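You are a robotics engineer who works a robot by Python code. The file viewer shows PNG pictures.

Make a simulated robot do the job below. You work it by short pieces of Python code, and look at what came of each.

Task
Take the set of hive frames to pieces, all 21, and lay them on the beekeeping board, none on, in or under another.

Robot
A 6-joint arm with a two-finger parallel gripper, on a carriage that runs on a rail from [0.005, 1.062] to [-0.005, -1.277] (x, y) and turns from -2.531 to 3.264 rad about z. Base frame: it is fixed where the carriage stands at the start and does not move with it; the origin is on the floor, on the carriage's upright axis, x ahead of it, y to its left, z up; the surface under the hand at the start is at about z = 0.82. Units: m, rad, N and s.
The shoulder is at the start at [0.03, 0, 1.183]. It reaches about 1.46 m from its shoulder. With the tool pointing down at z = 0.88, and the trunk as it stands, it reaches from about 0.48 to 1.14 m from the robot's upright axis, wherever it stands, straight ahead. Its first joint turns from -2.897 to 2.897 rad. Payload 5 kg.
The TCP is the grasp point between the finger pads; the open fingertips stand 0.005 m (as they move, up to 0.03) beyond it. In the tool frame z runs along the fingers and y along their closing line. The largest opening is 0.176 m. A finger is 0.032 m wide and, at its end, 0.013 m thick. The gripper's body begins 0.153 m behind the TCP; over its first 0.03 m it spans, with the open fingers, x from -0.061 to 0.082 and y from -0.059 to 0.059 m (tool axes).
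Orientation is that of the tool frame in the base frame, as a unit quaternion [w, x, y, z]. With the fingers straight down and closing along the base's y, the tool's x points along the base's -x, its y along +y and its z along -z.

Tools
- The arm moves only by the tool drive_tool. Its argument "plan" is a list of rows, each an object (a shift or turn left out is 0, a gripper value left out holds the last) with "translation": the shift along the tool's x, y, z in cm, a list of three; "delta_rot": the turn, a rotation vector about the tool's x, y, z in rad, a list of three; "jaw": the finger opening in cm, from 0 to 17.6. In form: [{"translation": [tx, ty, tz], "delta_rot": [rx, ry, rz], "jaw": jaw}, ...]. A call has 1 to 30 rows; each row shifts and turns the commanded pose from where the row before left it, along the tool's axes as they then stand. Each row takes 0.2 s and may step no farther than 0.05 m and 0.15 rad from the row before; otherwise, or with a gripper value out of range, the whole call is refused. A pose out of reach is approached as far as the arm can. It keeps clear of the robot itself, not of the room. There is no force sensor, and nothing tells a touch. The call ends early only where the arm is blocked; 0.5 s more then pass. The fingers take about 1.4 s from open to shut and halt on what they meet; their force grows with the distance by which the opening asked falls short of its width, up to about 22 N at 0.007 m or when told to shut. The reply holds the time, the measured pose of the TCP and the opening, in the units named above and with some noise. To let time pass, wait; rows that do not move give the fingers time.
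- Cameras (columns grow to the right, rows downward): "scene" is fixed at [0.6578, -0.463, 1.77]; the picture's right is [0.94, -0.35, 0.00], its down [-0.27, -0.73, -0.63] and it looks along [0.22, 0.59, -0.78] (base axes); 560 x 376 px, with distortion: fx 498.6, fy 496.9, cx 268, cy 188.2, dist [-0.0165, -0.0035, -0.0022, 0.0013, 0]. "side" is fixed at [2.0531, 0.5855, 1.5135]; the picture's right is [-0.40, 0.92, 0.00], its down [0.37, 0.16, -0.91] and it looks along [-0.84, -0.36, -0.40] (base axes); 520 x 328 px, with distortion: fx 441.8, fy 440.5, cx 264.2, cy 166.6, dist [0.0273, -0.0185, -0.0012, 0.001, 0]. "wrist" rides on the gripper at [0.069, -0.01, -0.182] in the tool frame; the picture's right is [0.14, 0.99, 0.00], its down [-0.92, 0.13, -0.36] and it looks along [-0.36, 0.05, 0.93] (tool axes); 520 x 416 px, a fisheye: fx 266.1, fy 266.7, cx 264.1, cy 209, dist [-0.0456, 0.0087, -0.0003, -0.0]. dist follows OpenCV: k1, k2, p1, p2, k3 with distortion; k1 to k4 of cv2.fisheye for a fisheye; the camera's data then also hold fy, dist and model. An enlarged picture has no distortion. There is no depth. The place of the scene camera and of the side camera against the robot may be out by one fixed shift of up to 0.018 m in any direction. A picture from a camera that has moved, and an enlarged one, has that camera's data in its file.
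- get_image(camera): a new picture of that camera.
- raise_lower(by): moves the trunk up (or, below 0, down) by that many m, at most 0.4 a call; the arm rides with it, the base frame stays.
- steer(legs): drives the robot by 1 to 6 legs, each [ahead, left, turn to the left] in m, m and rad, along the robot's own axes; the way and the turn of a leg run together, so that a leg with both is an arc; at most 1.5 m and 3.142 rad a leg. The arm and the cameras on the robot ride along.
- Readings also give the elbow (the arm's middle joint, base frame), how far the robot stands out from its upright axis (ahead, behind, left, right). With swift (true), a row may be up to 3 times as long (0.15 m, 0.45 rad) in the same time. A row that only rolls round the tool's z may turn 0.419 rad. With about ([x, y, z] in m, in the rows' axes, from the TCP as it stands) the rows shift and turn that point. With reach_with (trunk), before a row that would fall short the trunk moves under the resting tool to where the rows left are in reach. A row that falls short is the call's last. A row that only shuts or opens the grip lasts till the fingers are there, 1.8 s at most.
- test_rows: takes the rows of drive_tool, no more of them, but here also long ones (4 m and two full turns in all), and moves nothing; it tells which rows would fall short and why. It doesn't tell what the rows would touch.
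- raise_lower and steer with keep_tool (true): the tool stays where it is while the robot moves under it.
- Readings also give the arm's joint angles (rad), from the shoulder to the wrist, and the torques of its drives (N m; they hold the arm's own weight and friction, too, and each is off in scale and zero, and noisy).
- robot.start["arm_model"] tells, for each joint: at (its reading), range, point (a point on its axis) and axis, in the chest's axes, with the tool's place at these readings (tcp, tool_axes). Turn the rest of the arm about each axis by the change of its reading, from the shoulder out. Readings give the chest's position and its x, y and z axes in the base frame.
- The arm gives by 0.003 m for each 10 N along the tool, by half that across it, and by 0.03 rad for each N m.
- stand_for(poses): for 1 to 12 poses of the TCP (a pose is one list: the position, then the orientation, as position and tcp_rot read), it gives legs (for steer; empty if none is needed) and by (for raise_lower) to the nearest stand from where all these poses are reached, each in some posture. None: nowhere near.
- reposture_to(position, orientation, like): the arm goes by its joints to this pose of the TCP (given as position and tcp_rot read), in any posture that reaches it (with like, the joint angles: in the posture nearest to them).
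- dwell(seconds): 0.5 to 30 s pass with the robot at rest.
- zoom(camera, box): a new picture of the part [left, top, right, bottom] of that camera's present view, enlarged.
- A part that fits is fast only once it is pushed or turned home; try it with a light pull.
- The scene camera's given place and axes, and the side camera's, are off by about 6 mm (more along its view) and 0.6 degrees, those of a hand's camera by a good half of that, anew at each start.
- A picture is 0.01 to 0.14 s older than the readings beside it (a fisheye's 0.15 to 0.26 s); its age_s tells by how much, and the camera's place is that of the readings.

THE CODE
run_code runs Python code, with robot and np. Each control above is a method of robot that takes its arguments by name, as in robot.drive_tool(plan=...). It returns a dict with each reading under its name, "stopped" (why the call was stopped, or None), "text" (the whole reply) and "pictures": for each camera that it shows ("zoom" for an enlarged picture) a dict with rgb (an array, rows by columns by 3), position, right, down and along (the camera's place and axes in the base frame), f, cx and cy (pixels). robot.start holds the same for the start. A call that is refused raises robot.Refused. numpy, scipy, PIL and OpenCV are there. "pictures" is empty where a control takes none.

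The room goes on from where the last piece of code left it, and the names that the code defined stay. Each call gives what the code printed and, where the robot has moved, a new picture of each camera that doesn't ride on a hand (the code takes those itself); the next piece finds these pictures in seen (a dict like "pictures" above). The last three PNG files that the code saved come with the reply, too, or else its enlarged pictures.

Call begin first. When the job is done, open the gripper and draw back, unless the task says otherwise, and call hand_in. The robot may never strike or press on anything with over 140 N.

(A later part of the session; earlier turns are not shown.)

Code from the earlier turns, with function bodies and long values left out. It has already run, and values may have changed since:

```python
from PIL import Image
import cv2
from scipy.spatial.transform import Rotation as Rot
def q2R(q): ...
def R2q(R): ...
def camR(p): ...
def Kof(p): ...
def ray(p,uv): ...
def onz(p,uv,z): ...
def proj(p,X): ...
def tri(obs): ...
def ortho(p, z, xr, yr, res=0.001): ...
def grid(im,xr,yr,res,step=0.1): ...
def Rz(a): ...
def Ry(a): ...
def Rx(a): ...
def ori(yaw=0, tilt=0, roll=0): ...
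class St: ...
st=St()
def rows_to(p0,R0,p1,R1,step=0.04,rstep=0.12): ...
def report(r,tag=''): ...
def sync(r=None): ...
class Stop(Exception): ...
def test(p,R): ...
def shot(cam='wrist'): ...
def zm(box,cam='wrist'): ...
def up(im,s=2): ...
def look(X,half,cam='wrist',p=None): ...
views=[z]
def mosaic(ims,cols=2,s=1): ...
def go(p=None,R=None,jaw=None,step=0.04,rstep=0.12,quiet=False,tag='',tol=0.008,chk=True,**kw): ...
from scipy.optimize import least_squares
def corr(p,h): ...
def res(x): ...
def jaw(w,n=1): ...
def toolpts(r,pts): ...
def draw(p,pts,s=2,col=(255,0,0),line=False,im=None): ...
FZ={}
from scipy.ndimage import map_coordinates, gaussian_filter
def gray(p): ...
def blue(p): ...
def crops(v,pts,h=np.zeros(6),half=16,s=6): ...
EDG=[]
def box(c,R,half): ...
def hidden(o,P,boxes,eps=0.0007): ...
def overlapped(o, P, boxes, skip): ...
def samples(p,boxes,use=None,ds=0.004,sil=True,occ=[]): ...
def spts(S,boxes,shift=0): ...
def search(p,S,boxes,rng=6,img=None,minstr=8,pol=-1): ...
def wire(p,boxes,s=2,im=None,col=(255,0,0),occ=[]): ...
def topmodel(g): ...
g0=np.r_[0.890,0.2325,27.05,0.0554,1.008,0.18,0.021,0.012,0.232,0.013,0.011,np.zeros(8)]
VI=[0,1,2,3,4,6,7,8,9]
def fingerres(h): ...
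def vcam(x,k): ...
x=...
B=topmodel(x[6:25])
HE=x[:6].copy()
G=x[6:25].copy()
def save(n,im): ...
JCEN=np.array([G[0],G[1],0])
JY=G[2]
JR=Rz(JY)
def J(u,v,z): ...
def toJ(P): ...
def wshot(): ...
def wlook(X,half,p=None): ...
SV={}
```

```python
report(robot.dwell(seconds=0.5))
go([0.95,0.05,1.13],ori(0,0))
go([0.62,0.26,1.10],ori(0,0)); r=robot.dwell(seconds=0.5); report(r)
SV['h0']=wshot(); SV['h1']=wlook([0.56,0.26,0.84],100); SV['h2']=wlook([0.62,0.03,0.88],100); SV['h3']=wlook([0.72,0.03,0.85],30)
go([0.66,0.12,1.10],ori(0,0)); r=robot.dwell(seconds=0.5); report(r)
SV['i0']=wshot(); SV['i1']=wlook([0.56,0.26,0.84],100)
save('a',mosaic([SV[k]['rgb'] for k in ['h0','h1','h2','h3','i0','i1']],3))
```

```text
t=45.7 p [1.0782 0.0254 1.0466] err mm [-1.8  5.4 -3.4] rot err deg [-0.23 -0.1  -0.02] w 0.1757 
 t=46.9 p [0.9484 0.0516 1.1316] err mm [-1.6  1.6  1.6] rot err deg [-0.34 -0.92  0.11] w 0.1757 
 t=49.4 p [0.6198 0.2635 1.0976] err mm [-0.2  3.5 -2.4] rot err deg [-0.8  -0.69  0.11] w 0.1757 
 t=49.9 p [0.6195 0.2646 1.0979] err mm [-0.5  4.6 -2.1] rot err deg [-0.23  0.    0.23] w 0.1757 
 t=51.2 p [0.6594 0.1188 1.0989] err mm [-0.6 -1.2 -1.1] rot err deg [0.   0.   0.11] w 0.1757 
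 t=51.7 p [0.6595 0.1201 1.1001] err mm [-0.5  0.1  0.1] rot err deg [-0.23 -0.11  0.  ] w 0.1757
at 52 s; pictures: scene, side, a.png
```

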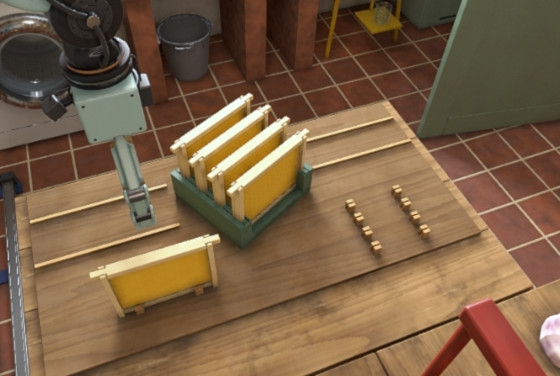

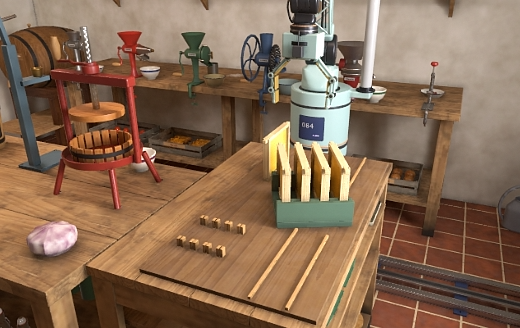

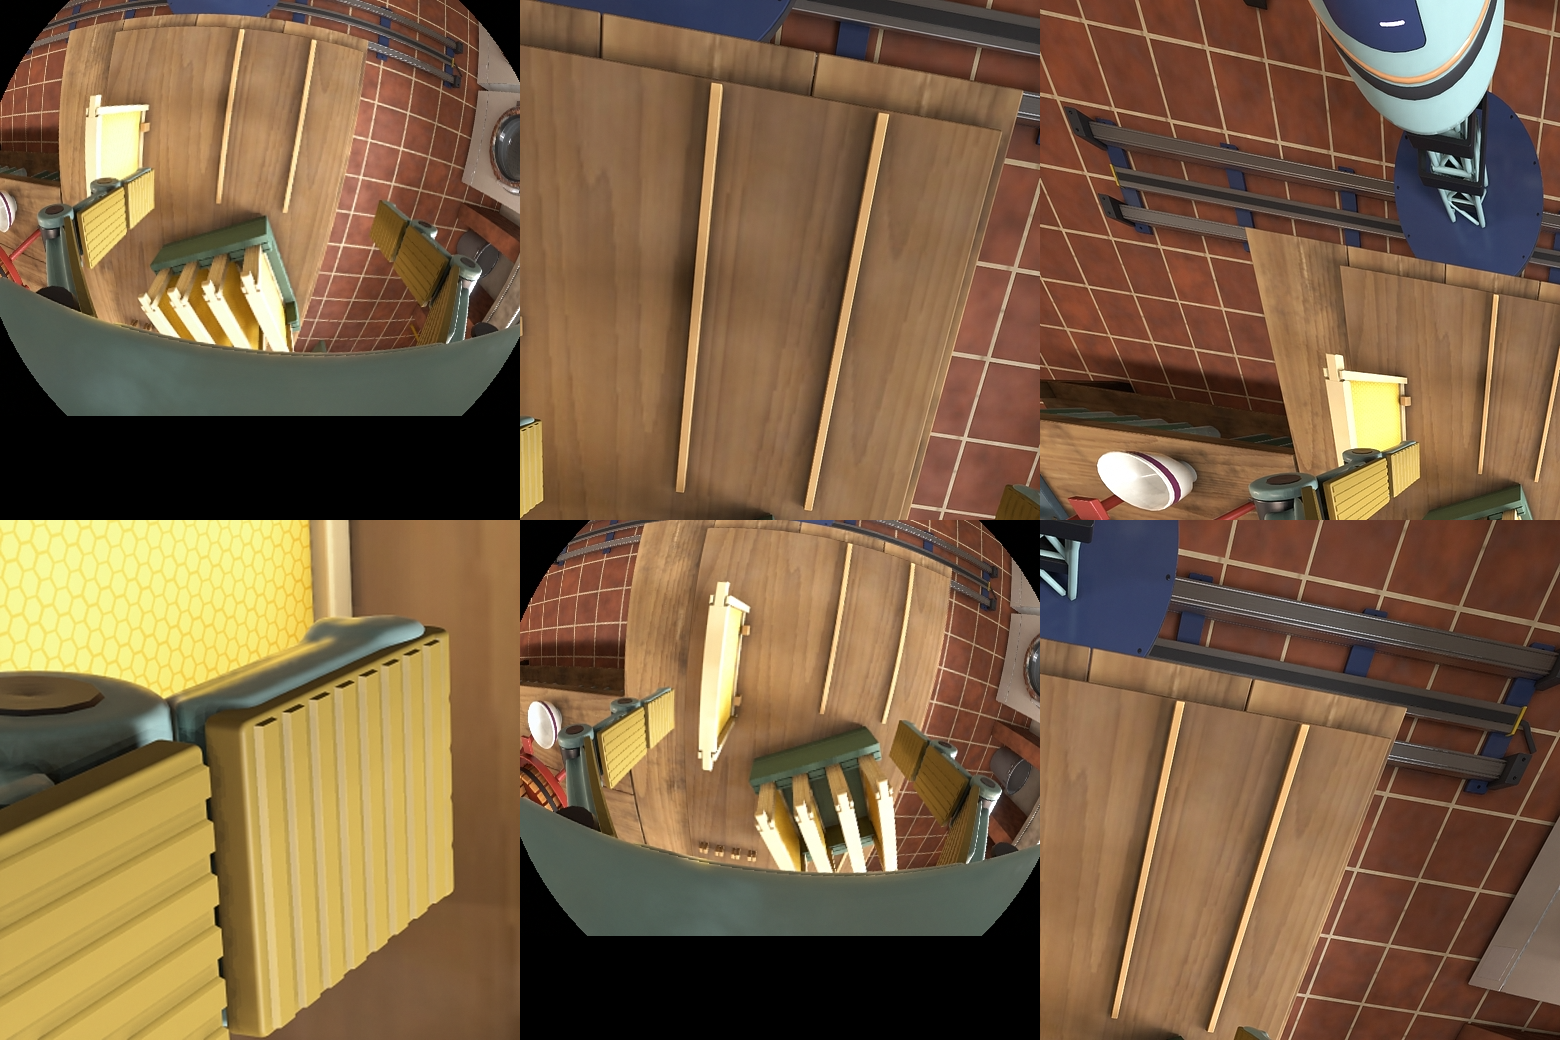

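```python
print('rails near')
for a,b in [((196,84),(141,181)),((362,114),(264,206)),((161,491),(76,497)),((288,510),(171,511))]:
    print(tri([(SV['h1'],a),(SV['i1'],b)]))
print('slots')
for a,b in [((146,147),(113,82)),((180,150),(150,86)),((465,197),(495,142)),((190,408),(86,402)),((461,446),(441,450))]:
    print(tri([(SV['f1'],a),(SV['g1'],b)]))
a=zm([110,285,146,321],'scene'); b=zm([195,260,231,296],'scene'); c=zm([255,155,285,185],'side'); d=wlook([0.735,0.025,0.85],28)
save('a',mosaic([a['rgb'],b['rgb'],c['rgb'],d['rgb']],2))
```

```text
rails near
(array([0.4165, 0.1957, 0.8403]), [0.0012, 0.0012])
(array([0.4173, 0.3155, 0.8362]), [0.0018, 0.0018])
(array([0.7236, 0.1942, 0.8405]), [0.0008, 0.0008])
(array([0.7261, 0.3131, 0.8385]), [0.0004, 0.0004])
slots
(array([ 1.0987, -0.024 ,  0.8585]), [0.0001, 0.0001])
(array([ 1.0999, -0.0131,  0.8526]), [0.0003, 0.0003])
(array([1.1091, 0.1014, 0.8291]), [0.0012, 0.0012])
(array([ 1.2166, -0.0258,  0.8583]), [0.0013, 0.0013])
(array([1.2227, 0.1048, 0.8496]), [0.0008, 0.0008])
at 52 s; pictures: a.png
```

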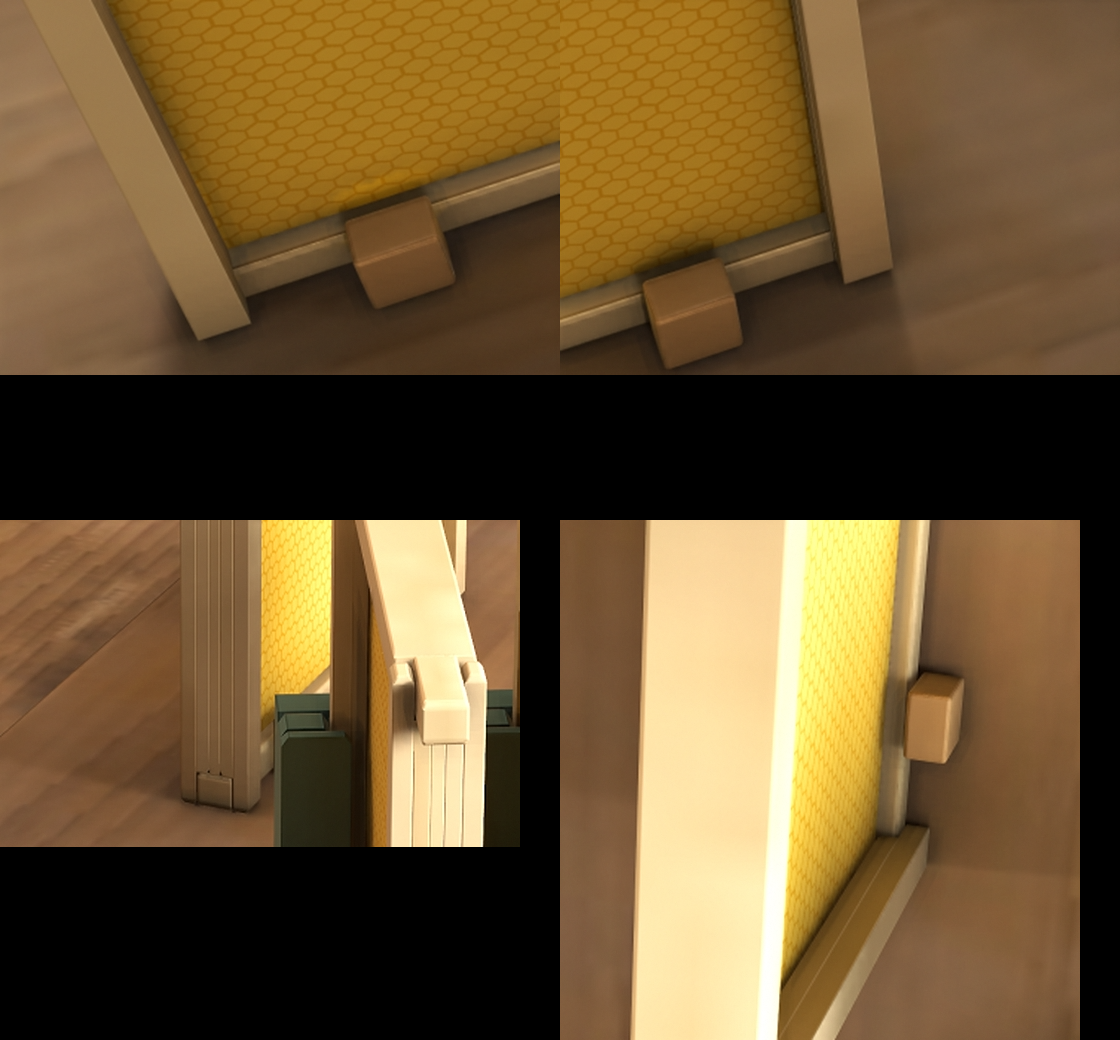

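```python
def fit(model,g0,sig,pics,rngs=(10,7,5,3,2.5),use=None,pol=-1,minstr=6,pv=(0.001,0.0003),occ=[],ds=0.003,img=None,verbose=True):
    g0=np.array(g0,float);sig=np.array(sig,float);n=len(g0);x=np.zeros(n+6*len(pics))
    ps=np.tile([pv[0]]*3+[pv[1]]*3,len(pics))
    def cam(x,k): return corr(pics[k],x[n+6*k:n+6*k+6]*ps[:6])
    for rng in rngs:
        B=model(g0+x[:n]*sig);M=[]
        for k,p in enumerate(pics):
            gray(p);q=cam(x,k);S=samples(q,B,use=use,ds=ds,occ=occ)
            M.append(search(q,S,B,rng,pol=pol,minstr=minstr,img=None if img is None else img(p)) if len(S) else None)
        def f(x):
            B=model(g0+x[:n]*sig);out=[x]
            for k,m in enumerate(M):
                if m is None or len(m[0])==0: continue
                S,uv,nn=m; e=((proj(cam(x,k),spts(S,B))-uv)*nn).sum(1); out.append(np.sign(e)*np.sqrt(np.log1p((e/0.8)**2))*0.7)
            return np.concatenate(out)
        s=least_squares(f,x,max_nfev=12);x=s.x
    if verbose: print('fit',g0+x[:n]*sig,'n',[0 if m is None else len(m[0]) for m in M],'rms',round(float(np.sqrt(np.mean(s.fun[len(x):]**2))),2))
    return g0+x[:n]*sig
def slotmodel(g):
    cx,cy,yaw,dx,pitch,lx,wy,gap,zt,zb=g;R=Rz(yaw);B=[]
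    for i in range(4):
        for sx in(-1,1):
            for sy in(-1,1): B.append(box(np.array([cx,cy,(zt+zb)/2])+R@[sx*dx/2,(i-1.5)*pitch+sy*(gap+wy)/2,0],R,[lx/2,wy/2,(zt-zb)/2]))
    return B
gs=fit(slotmodel,[1.159,0.041,0,0.12,0.04,0.016,0.008,0.003,0.855,0.832],[.005,.005,1,.003,.001,.002,.001,.001,.005,.005],[SV['f1'],SV['g1']])
def railmodel(g):
    cx,cy,yaw,L,dy,w,zt,zb=g;R=Rz(yaw)
    return [box(np.array([cx,cy,(zt+zb)/2])+R@[0,s*dy/2,0],R,[L/2,w/2,(zt-zb)/2]) for s in(-1,1)]
gr1=fit(railmodel,[0.57,0.254,0,0.308,0.12,0.008,0.840,0.832],[.005,.005,1,.005,.003,.001,.005,.005],[SV['h1'],SV['i1'],corr(views[0],HE),corr(views[1],HE),corr(views[7],HE),corr(views[9],HE)])
gr2=fit(railmodel,[1.17,0.28,0,0.308,0.09,0.008,0.840,0.832],[.01,.01,1,.01,.005,.001,.005,.005],[SV['f2'],SV['g2'],corr(views[6],HE),corr(views[4],HE)],rngs=(16,12,8,5,3))
save('a',mosaic([wire(SV['f1'],slotmodel(gs)),wire(SV['g1'],slotmodel(gs)),wire(SV['h1'],railmodel(gr1)),wire(SV['f2'],railmodel(gr2))]))
```

```text
fit [ 1.1606  0.0402 -0.6822  0.1197  0.0399  0.0153  0.0078  0.0032  0.8581  0.8347] n [223, 286] rms 0.34
fit [ 0.5714  0.2547 -0.5894  0.3088  0.1204  0.008   0.8366  0.8373] n [424, 428, 141, 150, 163, 154] rms 0.23
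fit [ 1.156   0.2844 -0.6877  0.3144  0.0897  0.0076  0.8401  0.8406] n [380, 225, 91, 41] rms 0.29
at 52 s; pictures: a.png
```

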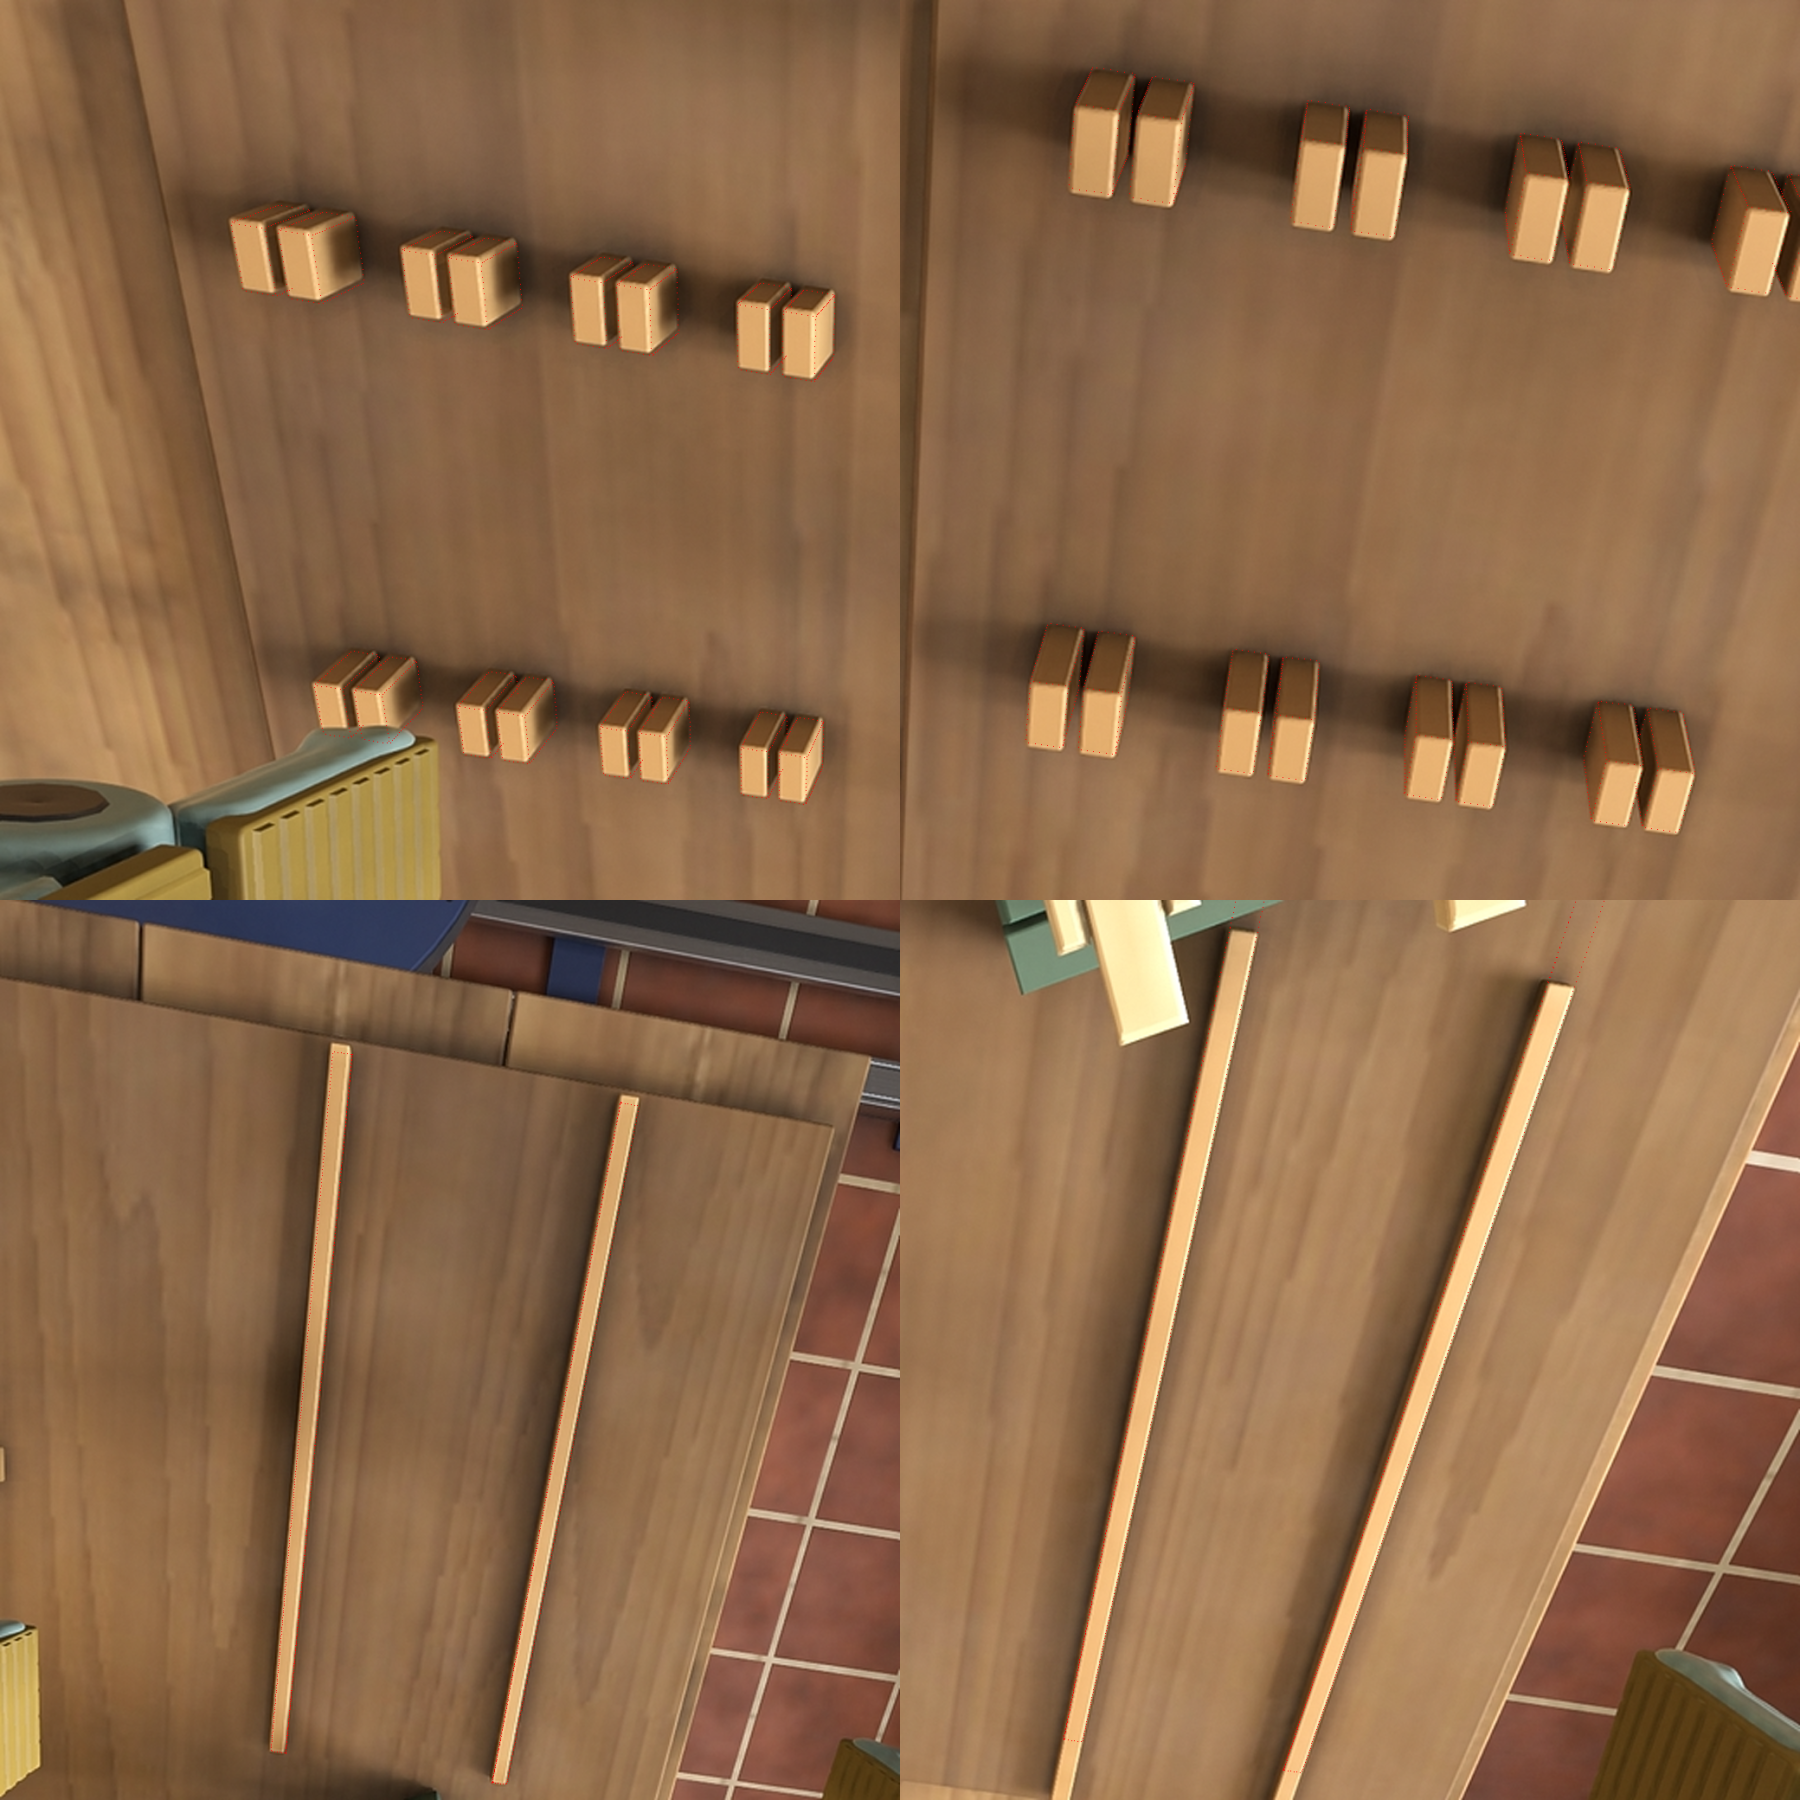

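```python
xr=(0.35,1.42);yr=(-0.12,0.46)
save('a',grid(ortho(SV['i0'],0.831,xr,yr,0.0007),xr,yr,0.0007,0.05))
save('b',grid(ortho(SV['f0'],0.831,xr,yr,0.0007),xr,yr,0.0007,0.05))
def jigmodel(g):
    du,dv,Lo,Wv,tw,zt,zf,zb=g;B=[]
    B.append(box(J(du,dv,(zf+zb)/2),JR,[Lo/2,Wv/2,(zf-zb)/2]))
    for s in(-1,1): B.append(box(J(du+s*(Lo/2-tw/2),dv,(zt+zf)/2),JR,[tw/2,Wv/2,(zt-zf)/2]))
    return B
gj=[0,0,0.222,0.212,0.028,0.895,0.843,0.831]
save('c',mosaic([wire(corr(views[k],HE),jigmodel(gj)) for k in (6,7,8,9)]))
```

```text
at 52 s; pictures: a.png, b.png, c.png
```

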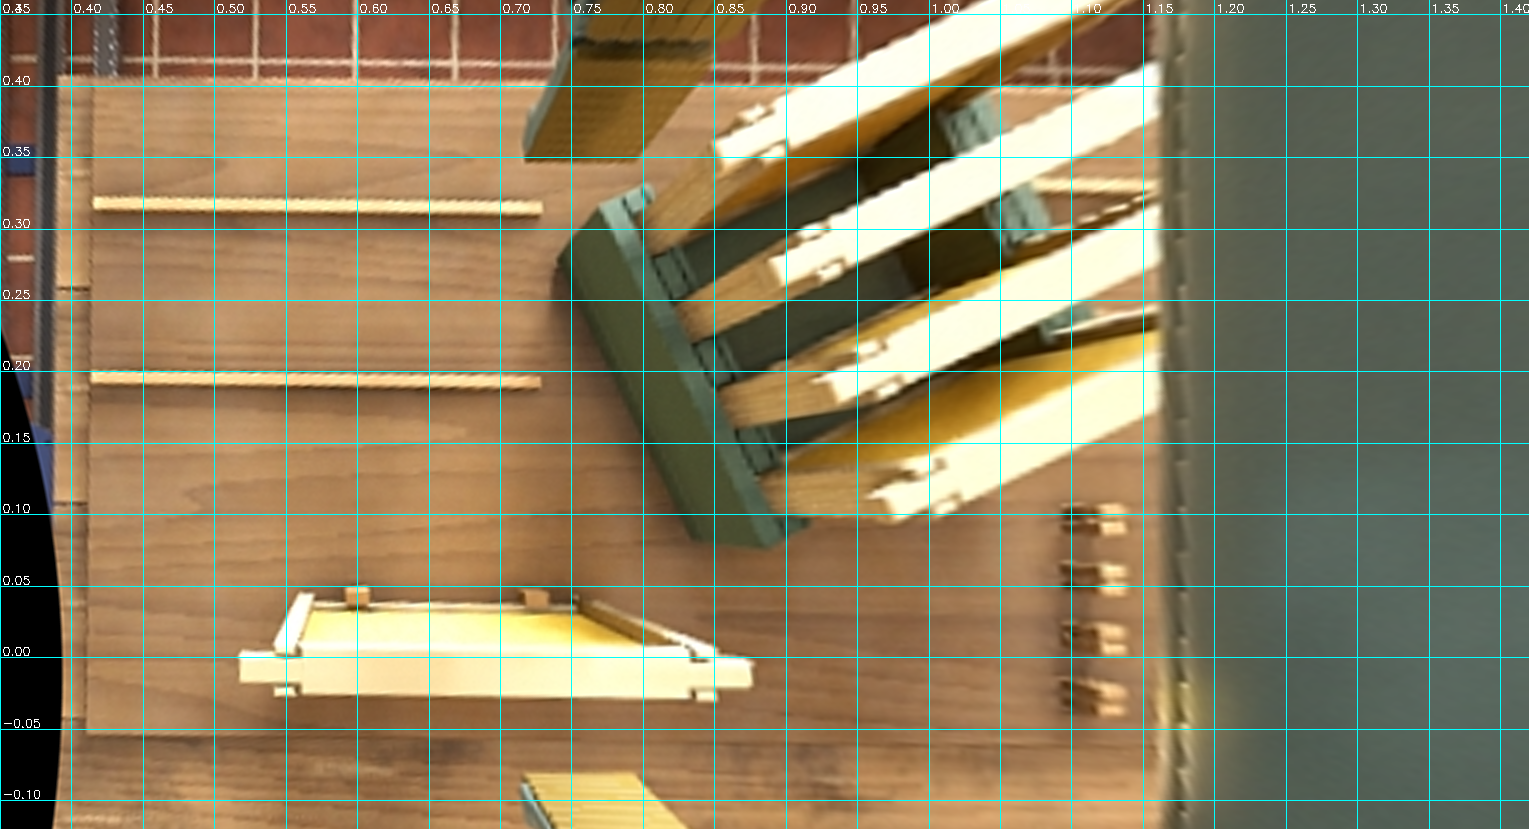

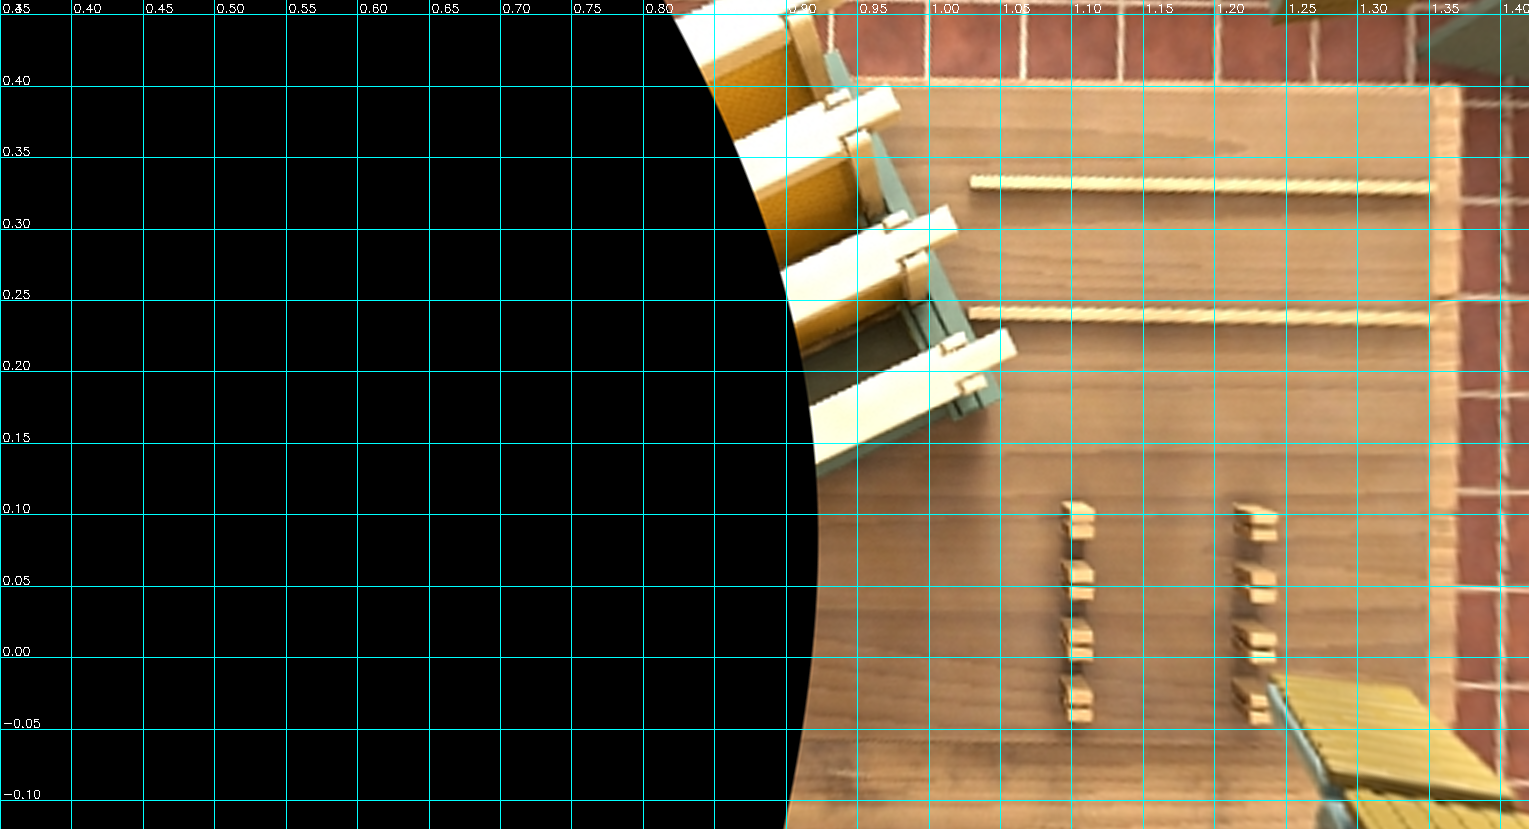

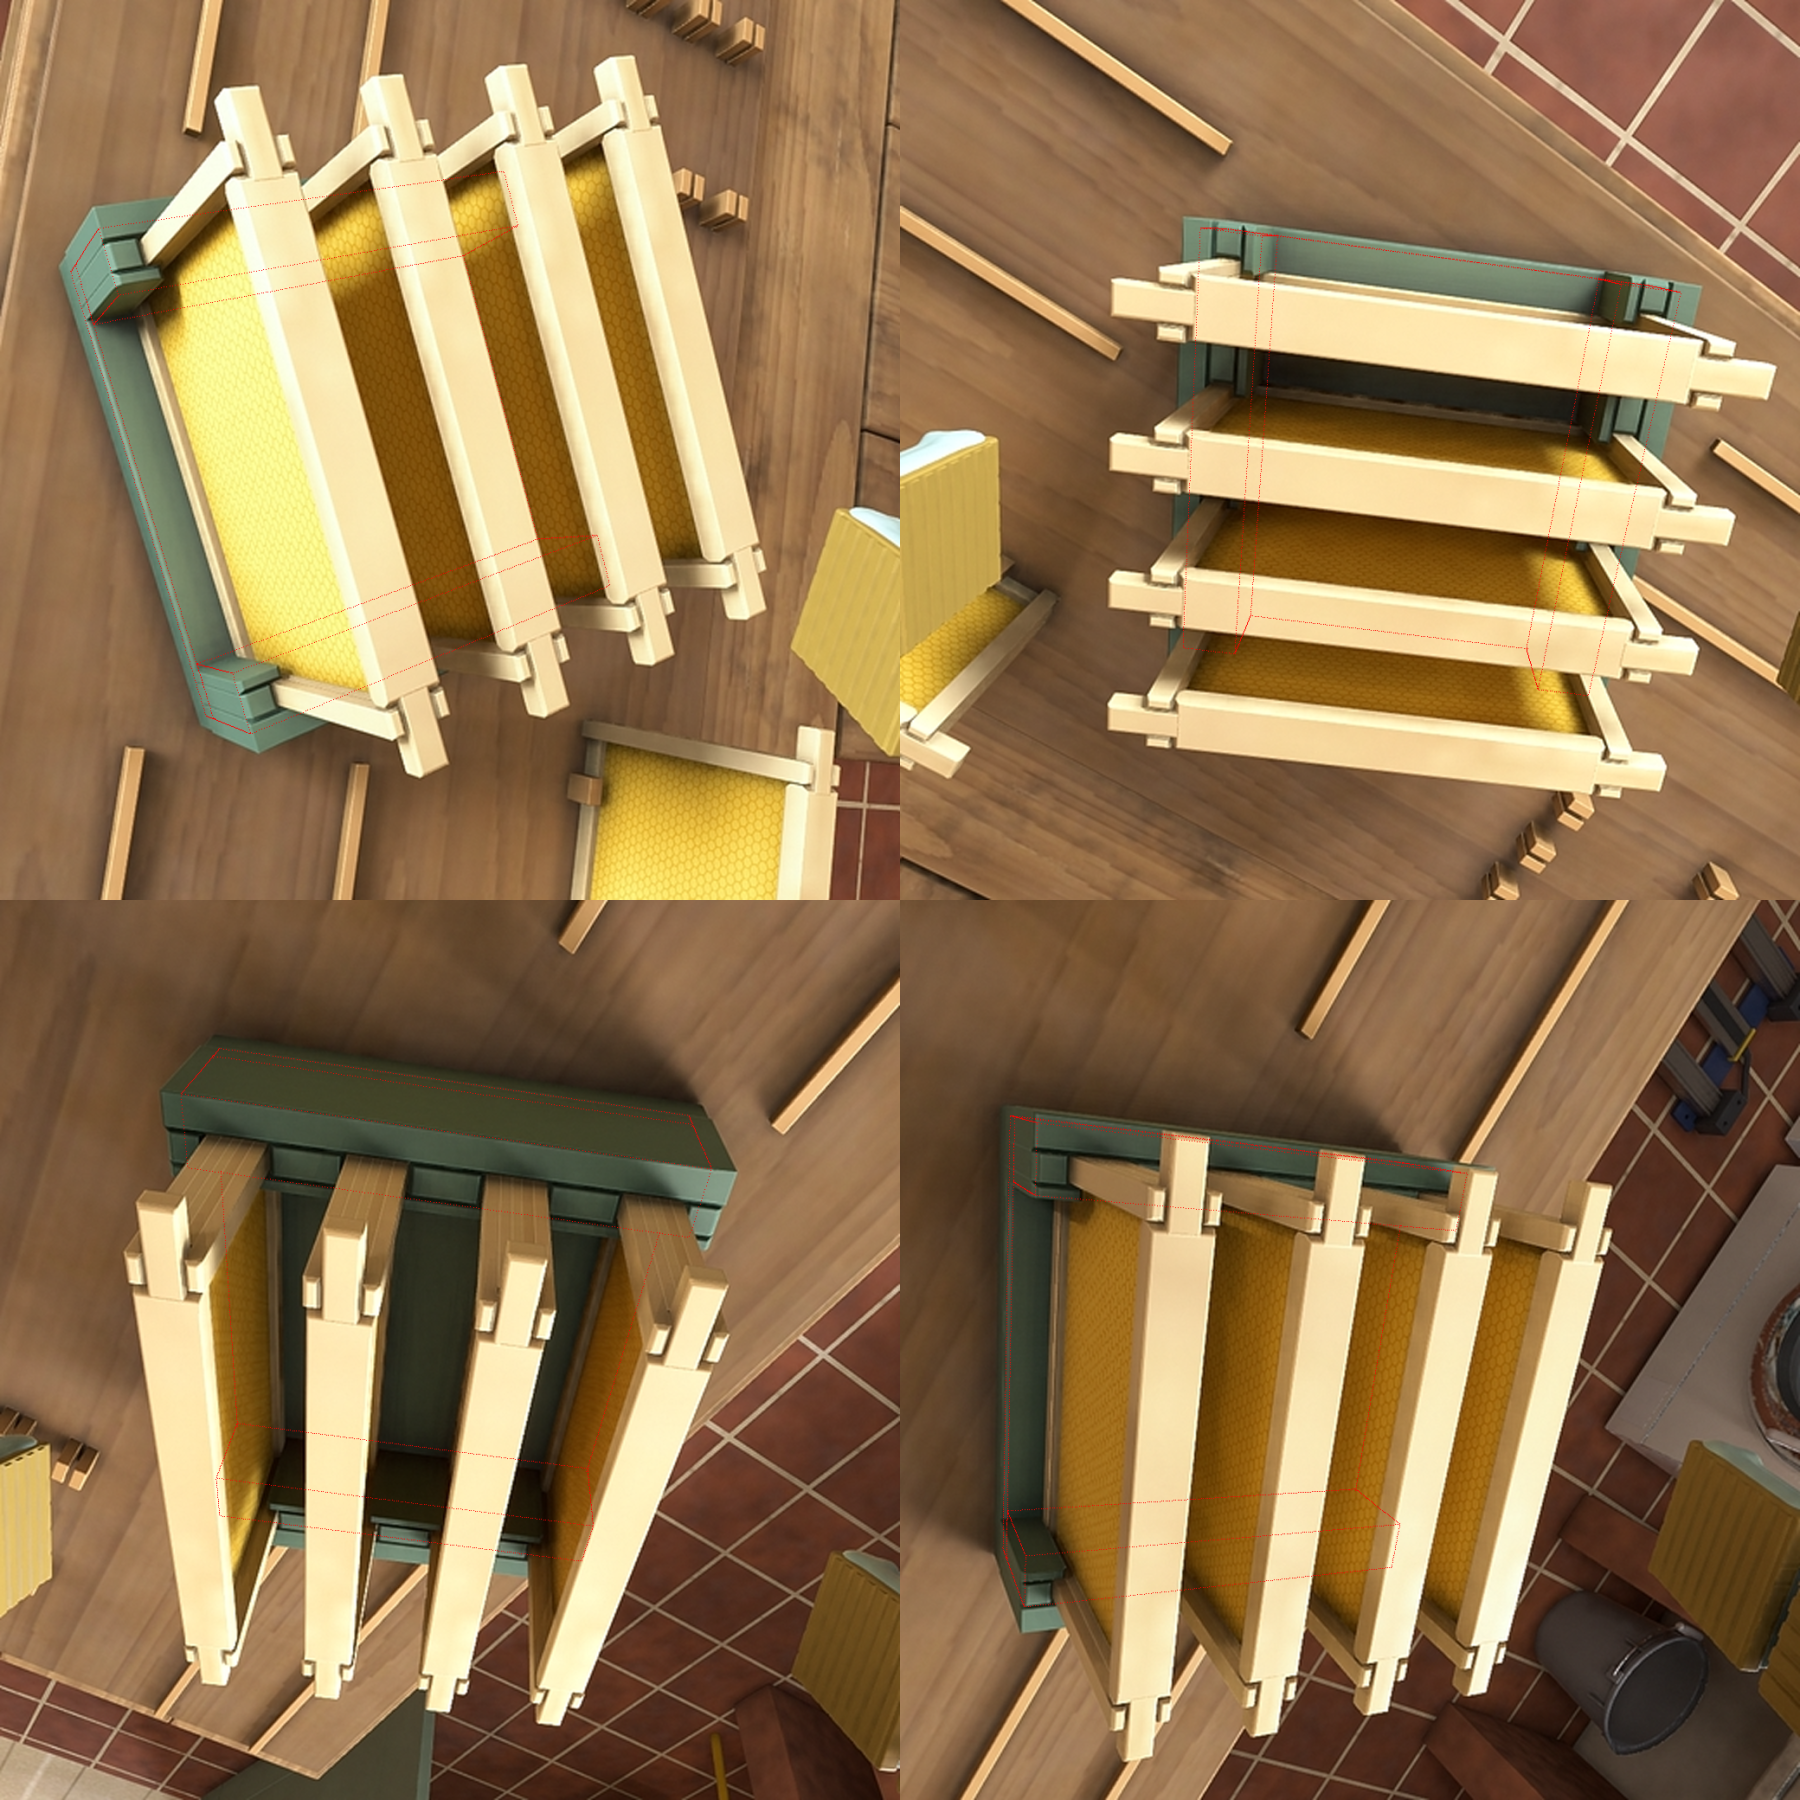

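```python
def green(p):
    a=p['rgb'].astype(float); return gaussian_filter((a[...,1]-a[...,0])/(a.sum(2)+30)*600,0.7)
gj=fit(jigmodel,[0,0,0.228,0.22,0.028,0.903,0.843,0.831],[.002,.002,.003,.003,.002,.005,.003,.003],[corr(views[k],HE) for k in VI],img=green,minstr=5)
jaw(4.0)
def meas():
    r=robot.dwell(seconds=0.5); st.last=r; return np.array(r['position']),q2R(r['tcp_rot']),r
go(J(0,-0.0825,1.12),ori(JY,10))
tgt=J(0,-0.0825,1.075); Rt=ori(JY,10)
go(tgt,Rt,step=0.015)
for i in range(6):
    p,R,r=meas(); e=tgt-p; er=Rot.from_matrix(Rt@R.T).as_rotvec()
    print(i,np.round(e*1000,1),np.round(np.degrees(er),2),r['joint angles'],r['chest position'])
    if i>0: go(st.p+e,Rot.from_rotvec(er).as_matrix()@st.R,quiet=True,chk=False)
print(st.p-tgt)
```

```text
fit [-0.     -0.0004  0.2302  0.2212  0.0292  0.9115  0.836   0.8304] n [218, 127, 182, 90, 91, 228, 195, 174, 231] rms 0.35
 t=55.0 p [0.9249 0.1606 1.1213] err mm [-0.5  2.9  1.3] rot err deg [-0.24  0.77  0.19] w 0.0396 
 t=56.3 p [0.9277 0.1589 1.0749] err mm [ 2.3  1.2 -0.1] rot err deg [-0.1   0.21  0.09] w 0.0396 
0 [-2.4 -1.  -0.1] [ 0.1  -0.21 -0.09] [-0.157, 0.698, 0.0, 1.518, 0.072, 0.759, -0.339] [0.0006, -0.0006, 1.1836]
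1 [-2.4 -1.  -0.1] [ 0.1  -0.21 -0.09] [-0.157, 0.698, 0.0, 1.518, 0.072, 0.759, -0.339] [0.0006, -0.0006, 1.1836]
2 [ 2.   0.3 -0.8] [ 0.1  -0.21 -0.09] [-0.157, 0.695, 0.0, 1.525, 0.072, 0.756, -0.34] [0.0006, -0.0006, 1.1836]
3 [ 0.2 -1.1 -1.3] [ 0.1  -0.21 -0.09] [-0.157, 0.698, 0.0, 1.522, 0.072, 0.756, -0.339] [0.0006, -0.0006, 1.1836]
4 [-0.3 -1.   2.7] [-0.19  0.55 -0.08] [-0.155, 0.696, 0.0, 1.532, 0.079, 0.737, -0.347] [0.0006, -0.0006, 1.1836]
5 [-1.3  0.8 -0.1] [ 0.06 -0.1   0.02] [-0.155, 0.698, 0.0, 1.52, 0.072, 0.757, -0.342] [0.0006, -0.0006, 1.1836]
[-0.0017 -0.0019  0.0004]
at 62 s; pictures: scene, side
```

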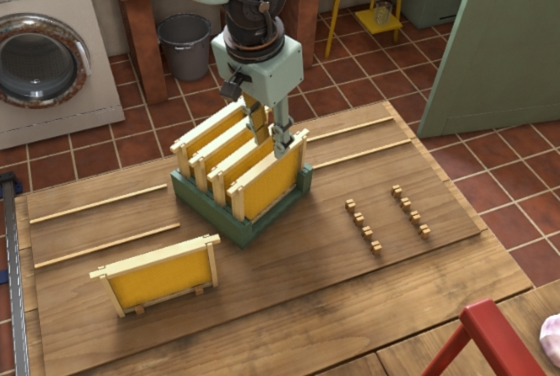

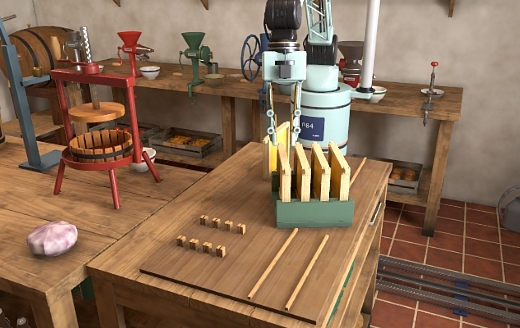

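```python
def jv(r): return np.round((toJ(r['position'])-toJ(tgt))*1000,1)
for d,n in [((0,0.0005,0),6),((0,-0.0005,0),8),((0,0,-0.001),6),((0,0,0),3),((0,0,0.001),6)]:
    for i in range(n):
        r=go(st.p+np.array(d),quiet=True,chk=False)
        print('%.1f'%r['time'],'cmd',np.round((st.p-tgt)*1000,1),'meas',np.round((np.array(r['position'])-tgt)*1000,1),np.round(np.degrees(Rot.from_matrix(q2R(r['tcp_rot'])@Rt.T).as_rotvec()),2),r['joint torques'])
```

```text
62.5 cmd [-1.7 -1.4  0.4] meas [-0.8 -0.2  0.3] [-0.06  0.1  -0.02] [-0.82, -55.98, 0.0, -21.72, 0.13, -0.74, 0.19]
62.7 cmd [-1.7 -0.9  0.4] meas [-0.8 -0.2  0.3] [-0.06  0.1  -0.02] [-0.82, -54.56, 0.0, -21.54, 0.15, -1.02, 0.25]
63.2 cmd [-1.7 -0.4  0.4] meas [-0.   1.3  1.9] [-0.06  0.1  -0.02] [-0.79, -55.75, -0.65, -22.35, 0.19, -0.88, 0.3]
63.6 cmd [-1.7  0.1  0.4] meas [-0.4  2.   2.4] [-0.06  0.1  -0.02] [-1.39, -55.95, 0.93, -21.66, 0.05, -0.8, 0.29]
64.1 cmd [-1.7  0.6  0.4] meas [-0.4  2.5  3. ] [-0.06  0.1  -0.02] [-1.51, -55.25, 1.16, -22.12, 0.18, -1.12, 0.33]
64.6 cmd [-1.7  1.1  0.4] meas [-1.7  4.   2.3] [-0.06  0.1  -0.02] [-0.76, -54.84, 1.62, -22.61, -0.02, -0.9, 0.3]
65.1 cmd [-1.7  0.6  0.4] meas [-0.4  2.7  0.9] [-0.06  0.1  -0.02] [-0.92, -55.5, 0.66, -21.29, 0.19, -0.91, 0.21]
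65.3 cmd [-1.7  0.1  0.4] meas [-0.5  2.8  1. ] [-0.06  0.1  -0.02] [-1.64, -55.68, 0.51, -22.22, 0.02, -0.81, 0.33]
65.8 cmd [-1.7 -0.4  0.4] meas [-1.4  2.   0.3] [-0.06  0.1  -0.02] [-1.34, -55.89, 0.19, -21.55, 0.4, -0.98, 0.24]
66.2 cmd [-1.7 -0.9  0.4] meas [-0.8  0.4  1.5] [-0.06  0.1  -0.02] [-2.3, -55.15, -0.86, -21.97, 0.34, -0.89, 0.27]
66.7 cmd [-1.7 -1.4  0.4] meas [-0.9  0.7  0.9] [-0.06  0.1  -0.02] [-1.14, -55.01, -0.44, -21.65, 0.09, -0.57, 0.33]
67.1 cmd [-1.7 -1.9  0.4] meas [-0.9 -0.7  1. ] [-0.06  0.1  -0.02] [-1.16, -55.04, 0.23, -21.98, 0.27, -1.05, 0.18]
67.7 cmd [-1.7 -2.4  0.4] meas [-1.7 -1.4  1.6] [-0.06  0.1  -0.02] [-1.1, -55.6, -0.19, -21.89, 0.14, -1.06, 0.35]
67.9 cmd [-1.7 -2.9  0.4] meas [-1.6 -1.3  1.5] [-0.06  0.1  -0.02] [-1.52, -55.62, -0.55, -21.32, 0.11, -0.85, 0.28]
68.4 cmd [-1.7 -2.9 -0.6] meas [-2.4 -2.4  0.9] [-0.06  0.1  -0.02] [-1.01, -56.01, -0.29, -22.17, 0.26, -0.79, 0.21]
69.1 cmd [-1.7 -2.9 -1.6] meas [-1.4 -2.  -0.9] [-0.06  0.1  -0.02] [-0.38, -55.74, 0.87, -21.53, 0.23, -1.04, 0.16]
69.7 cmd [-1.7 -2.9 -2.6] meas [ 0.3 -2.  -2.7] [-0.06  0.1  -0.02] [-0.97, -54.6, 0.57, -22.57, 0.14, -0.82, 0.14]
70.1 cmd [-1.7 -2.9 -3.6] meas [ 0.1 -0.7 -3.2] [-0.06  0.1  -0.02] [-1.15, -56.01, 1.0, -21.98, 0.12, -0.73, 0.32]
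70.4 cmd [-1.7 -2.9 -4.6] meas [-1.  -1.3 -3.9] [-0.06  0.1  -0.02] [-0.62, -55.58, 0.68, -22.31, 0.11, -0.99, 0.32]
70.9 cmd [-1.7 -2.9 -5.6] meas [-1.5 -0.7 -4.3] [-0.06  0.1  -0.02] [-0.96, -56.12, 0.15, -22.36, 0.1, -0.9, 0.36]
71.2 cmd [-1.7 -2.9 -5.6] meas [-1.5 -0.7 -4.3] [-0.06  0.1  -0.02] [-0.3, -54.01, -0.56, -22.32, 0.28, -0.75, 0.27]
71.5 cmd [-1.7 -2.9 -5.6] meas [-1.4 -0.8 -4.3] [-0.06  0.1  -0.02] [-0.52, -56.03, -0.13, -22.33, 0.39, -1.0, 0.31]
71.8 cmd [-1.7 -2.9 -5.6] meas [-1.4 -0.8 -4.3] [-0.06  0.1  -0.02] [-1.97, -54.63, -0.37, -22.03, 0.1, -1.0, 0.27]
72.5 cmd [-1.7 -2.9 -4.6] meas [-2.6 -1.2 -2.9] [-0.06  0.1  -0.02] [-0.67, -54.14, -0.38, -20.61, 0.33, -1.14, 0.13]
73.0 cmd [-1.7 -2.9 -3.6] meas [-1.8 -1.4 -2.7] [-0.06  0.1  -0.02] [-1.66, -54.85, -0.03, -22.58, 0.08, -0.93, 0.38]
73.5 cmd [-1.7 -2.9 -2.6] meas [-1.1 -0.2 -1. ] [-0.06  0.1  -0.02] [-0.61, -56.25, 0.71, -21.76, 0.25, -1.21, 0.27]
73.8 cmd [-1.7 -2.9 -1.6] meas [-1.1 -0.2 -1. ] [-0.06  0.1  -0.02] [-1.27, -55.27, 0.05, -21.7, 0.23, -0.92, 0.31]
74.3 cmd [-1.7 -2.9 -0.6] meas [-1.8 -1.2  0.2] [-0.06  0.1  -0.02] [-1.33, -55.58, 0.46, -23.06, 0.2, -0.72, 0.35]
74.9 cmd [-1.7 -2.9  0.4] meas [-2.4 -0.8  2.4] [-0.06  0.1  -0.02] [-1.87, -55.49, -0.3, -21.92, 0.13, -1.13, 0.19]
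at 75 s; pictures: scene, side
```

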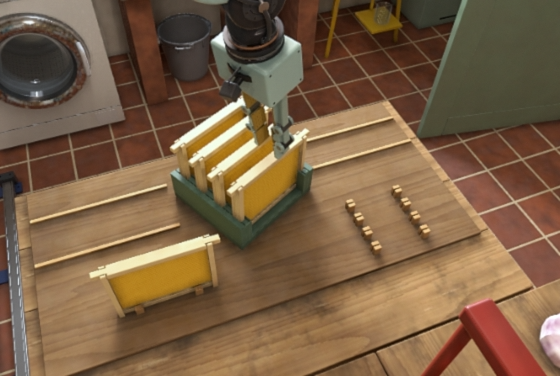

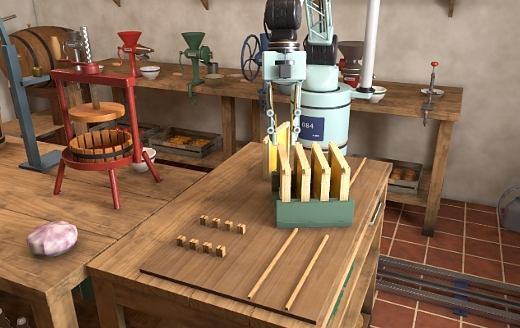

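```python
st.p=st.p+np.array([0.0003,0.0017,0.0009])
go(J(0,-0.0825,1.12))
gr1=np.array([0.571,0.2547,-0.62,0.312,0.12,0.008,0.839,0.831]); gr2=np.array([1.187,0.2840,-0.66,0.315,0.09,0.008,0.839,0.831])
gs[9]=0.831
TOPS=topmodel(G)
def fitcam(pics,boxes,h0,rngs,pol=-1):
    h=np.array(h0,float)
    for rng in rngs:
        M=[]
        for p,B in zip(pics,boxes):
            gray(p);q=corr(p,h);M.append(search(q,samples(q,B,ds=0.003),B,rng,pol=pol,minstr=5))
        def f(h):
            out=[h[:3]/0.01,h[3:]/0.012]
            for p,B,(S,uv,n) in zip(pics,boxes,M):
                e=((proj(corr(p,h),spts(S,B))-uv)*n).sum(1); out.append(np.sign(e)*np.sqrt(np.log1p((e/1.0)**2))*0.7)
            return np.concatenate(out)
        s=least_squares(f,h,x_scale=0.003);h=s.x
    print(h,np.sqrt(np.mean(s.fun**2)),[len(m[0]) for m in M]); return h
CAL={}
for cam,hw in [('side',36),('scene',62)]:
    CAL[cam]=[look(J(0,0,1.0),hw+8,cam),look([1.16,0.04,0.85],hw,cam),look([1.19,0.284,0.84],hw+15,cam),look([0.57,0.255,0.84],hw+15,cam)]
BX=[TOPS,slotmodel(gs),railmodel(gr2),railmodel(gr1)]
save('a',mosaic([wire(p,B,1.5) for p,B in zip(CAL['side'],BX)]));save('b',mosaic([wire(p,B,1.5) for p,B in zip(CAL['scene'],BX)]))
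```

```text
t=75.7 p [0.925  0.1589 1.1198] err mm [-0.4  1.2 -0.2] rot err deg [-0.3   0.13  0.29] w 0.0396
at 76 s; pictures: scene, side, a.png, b.png
```

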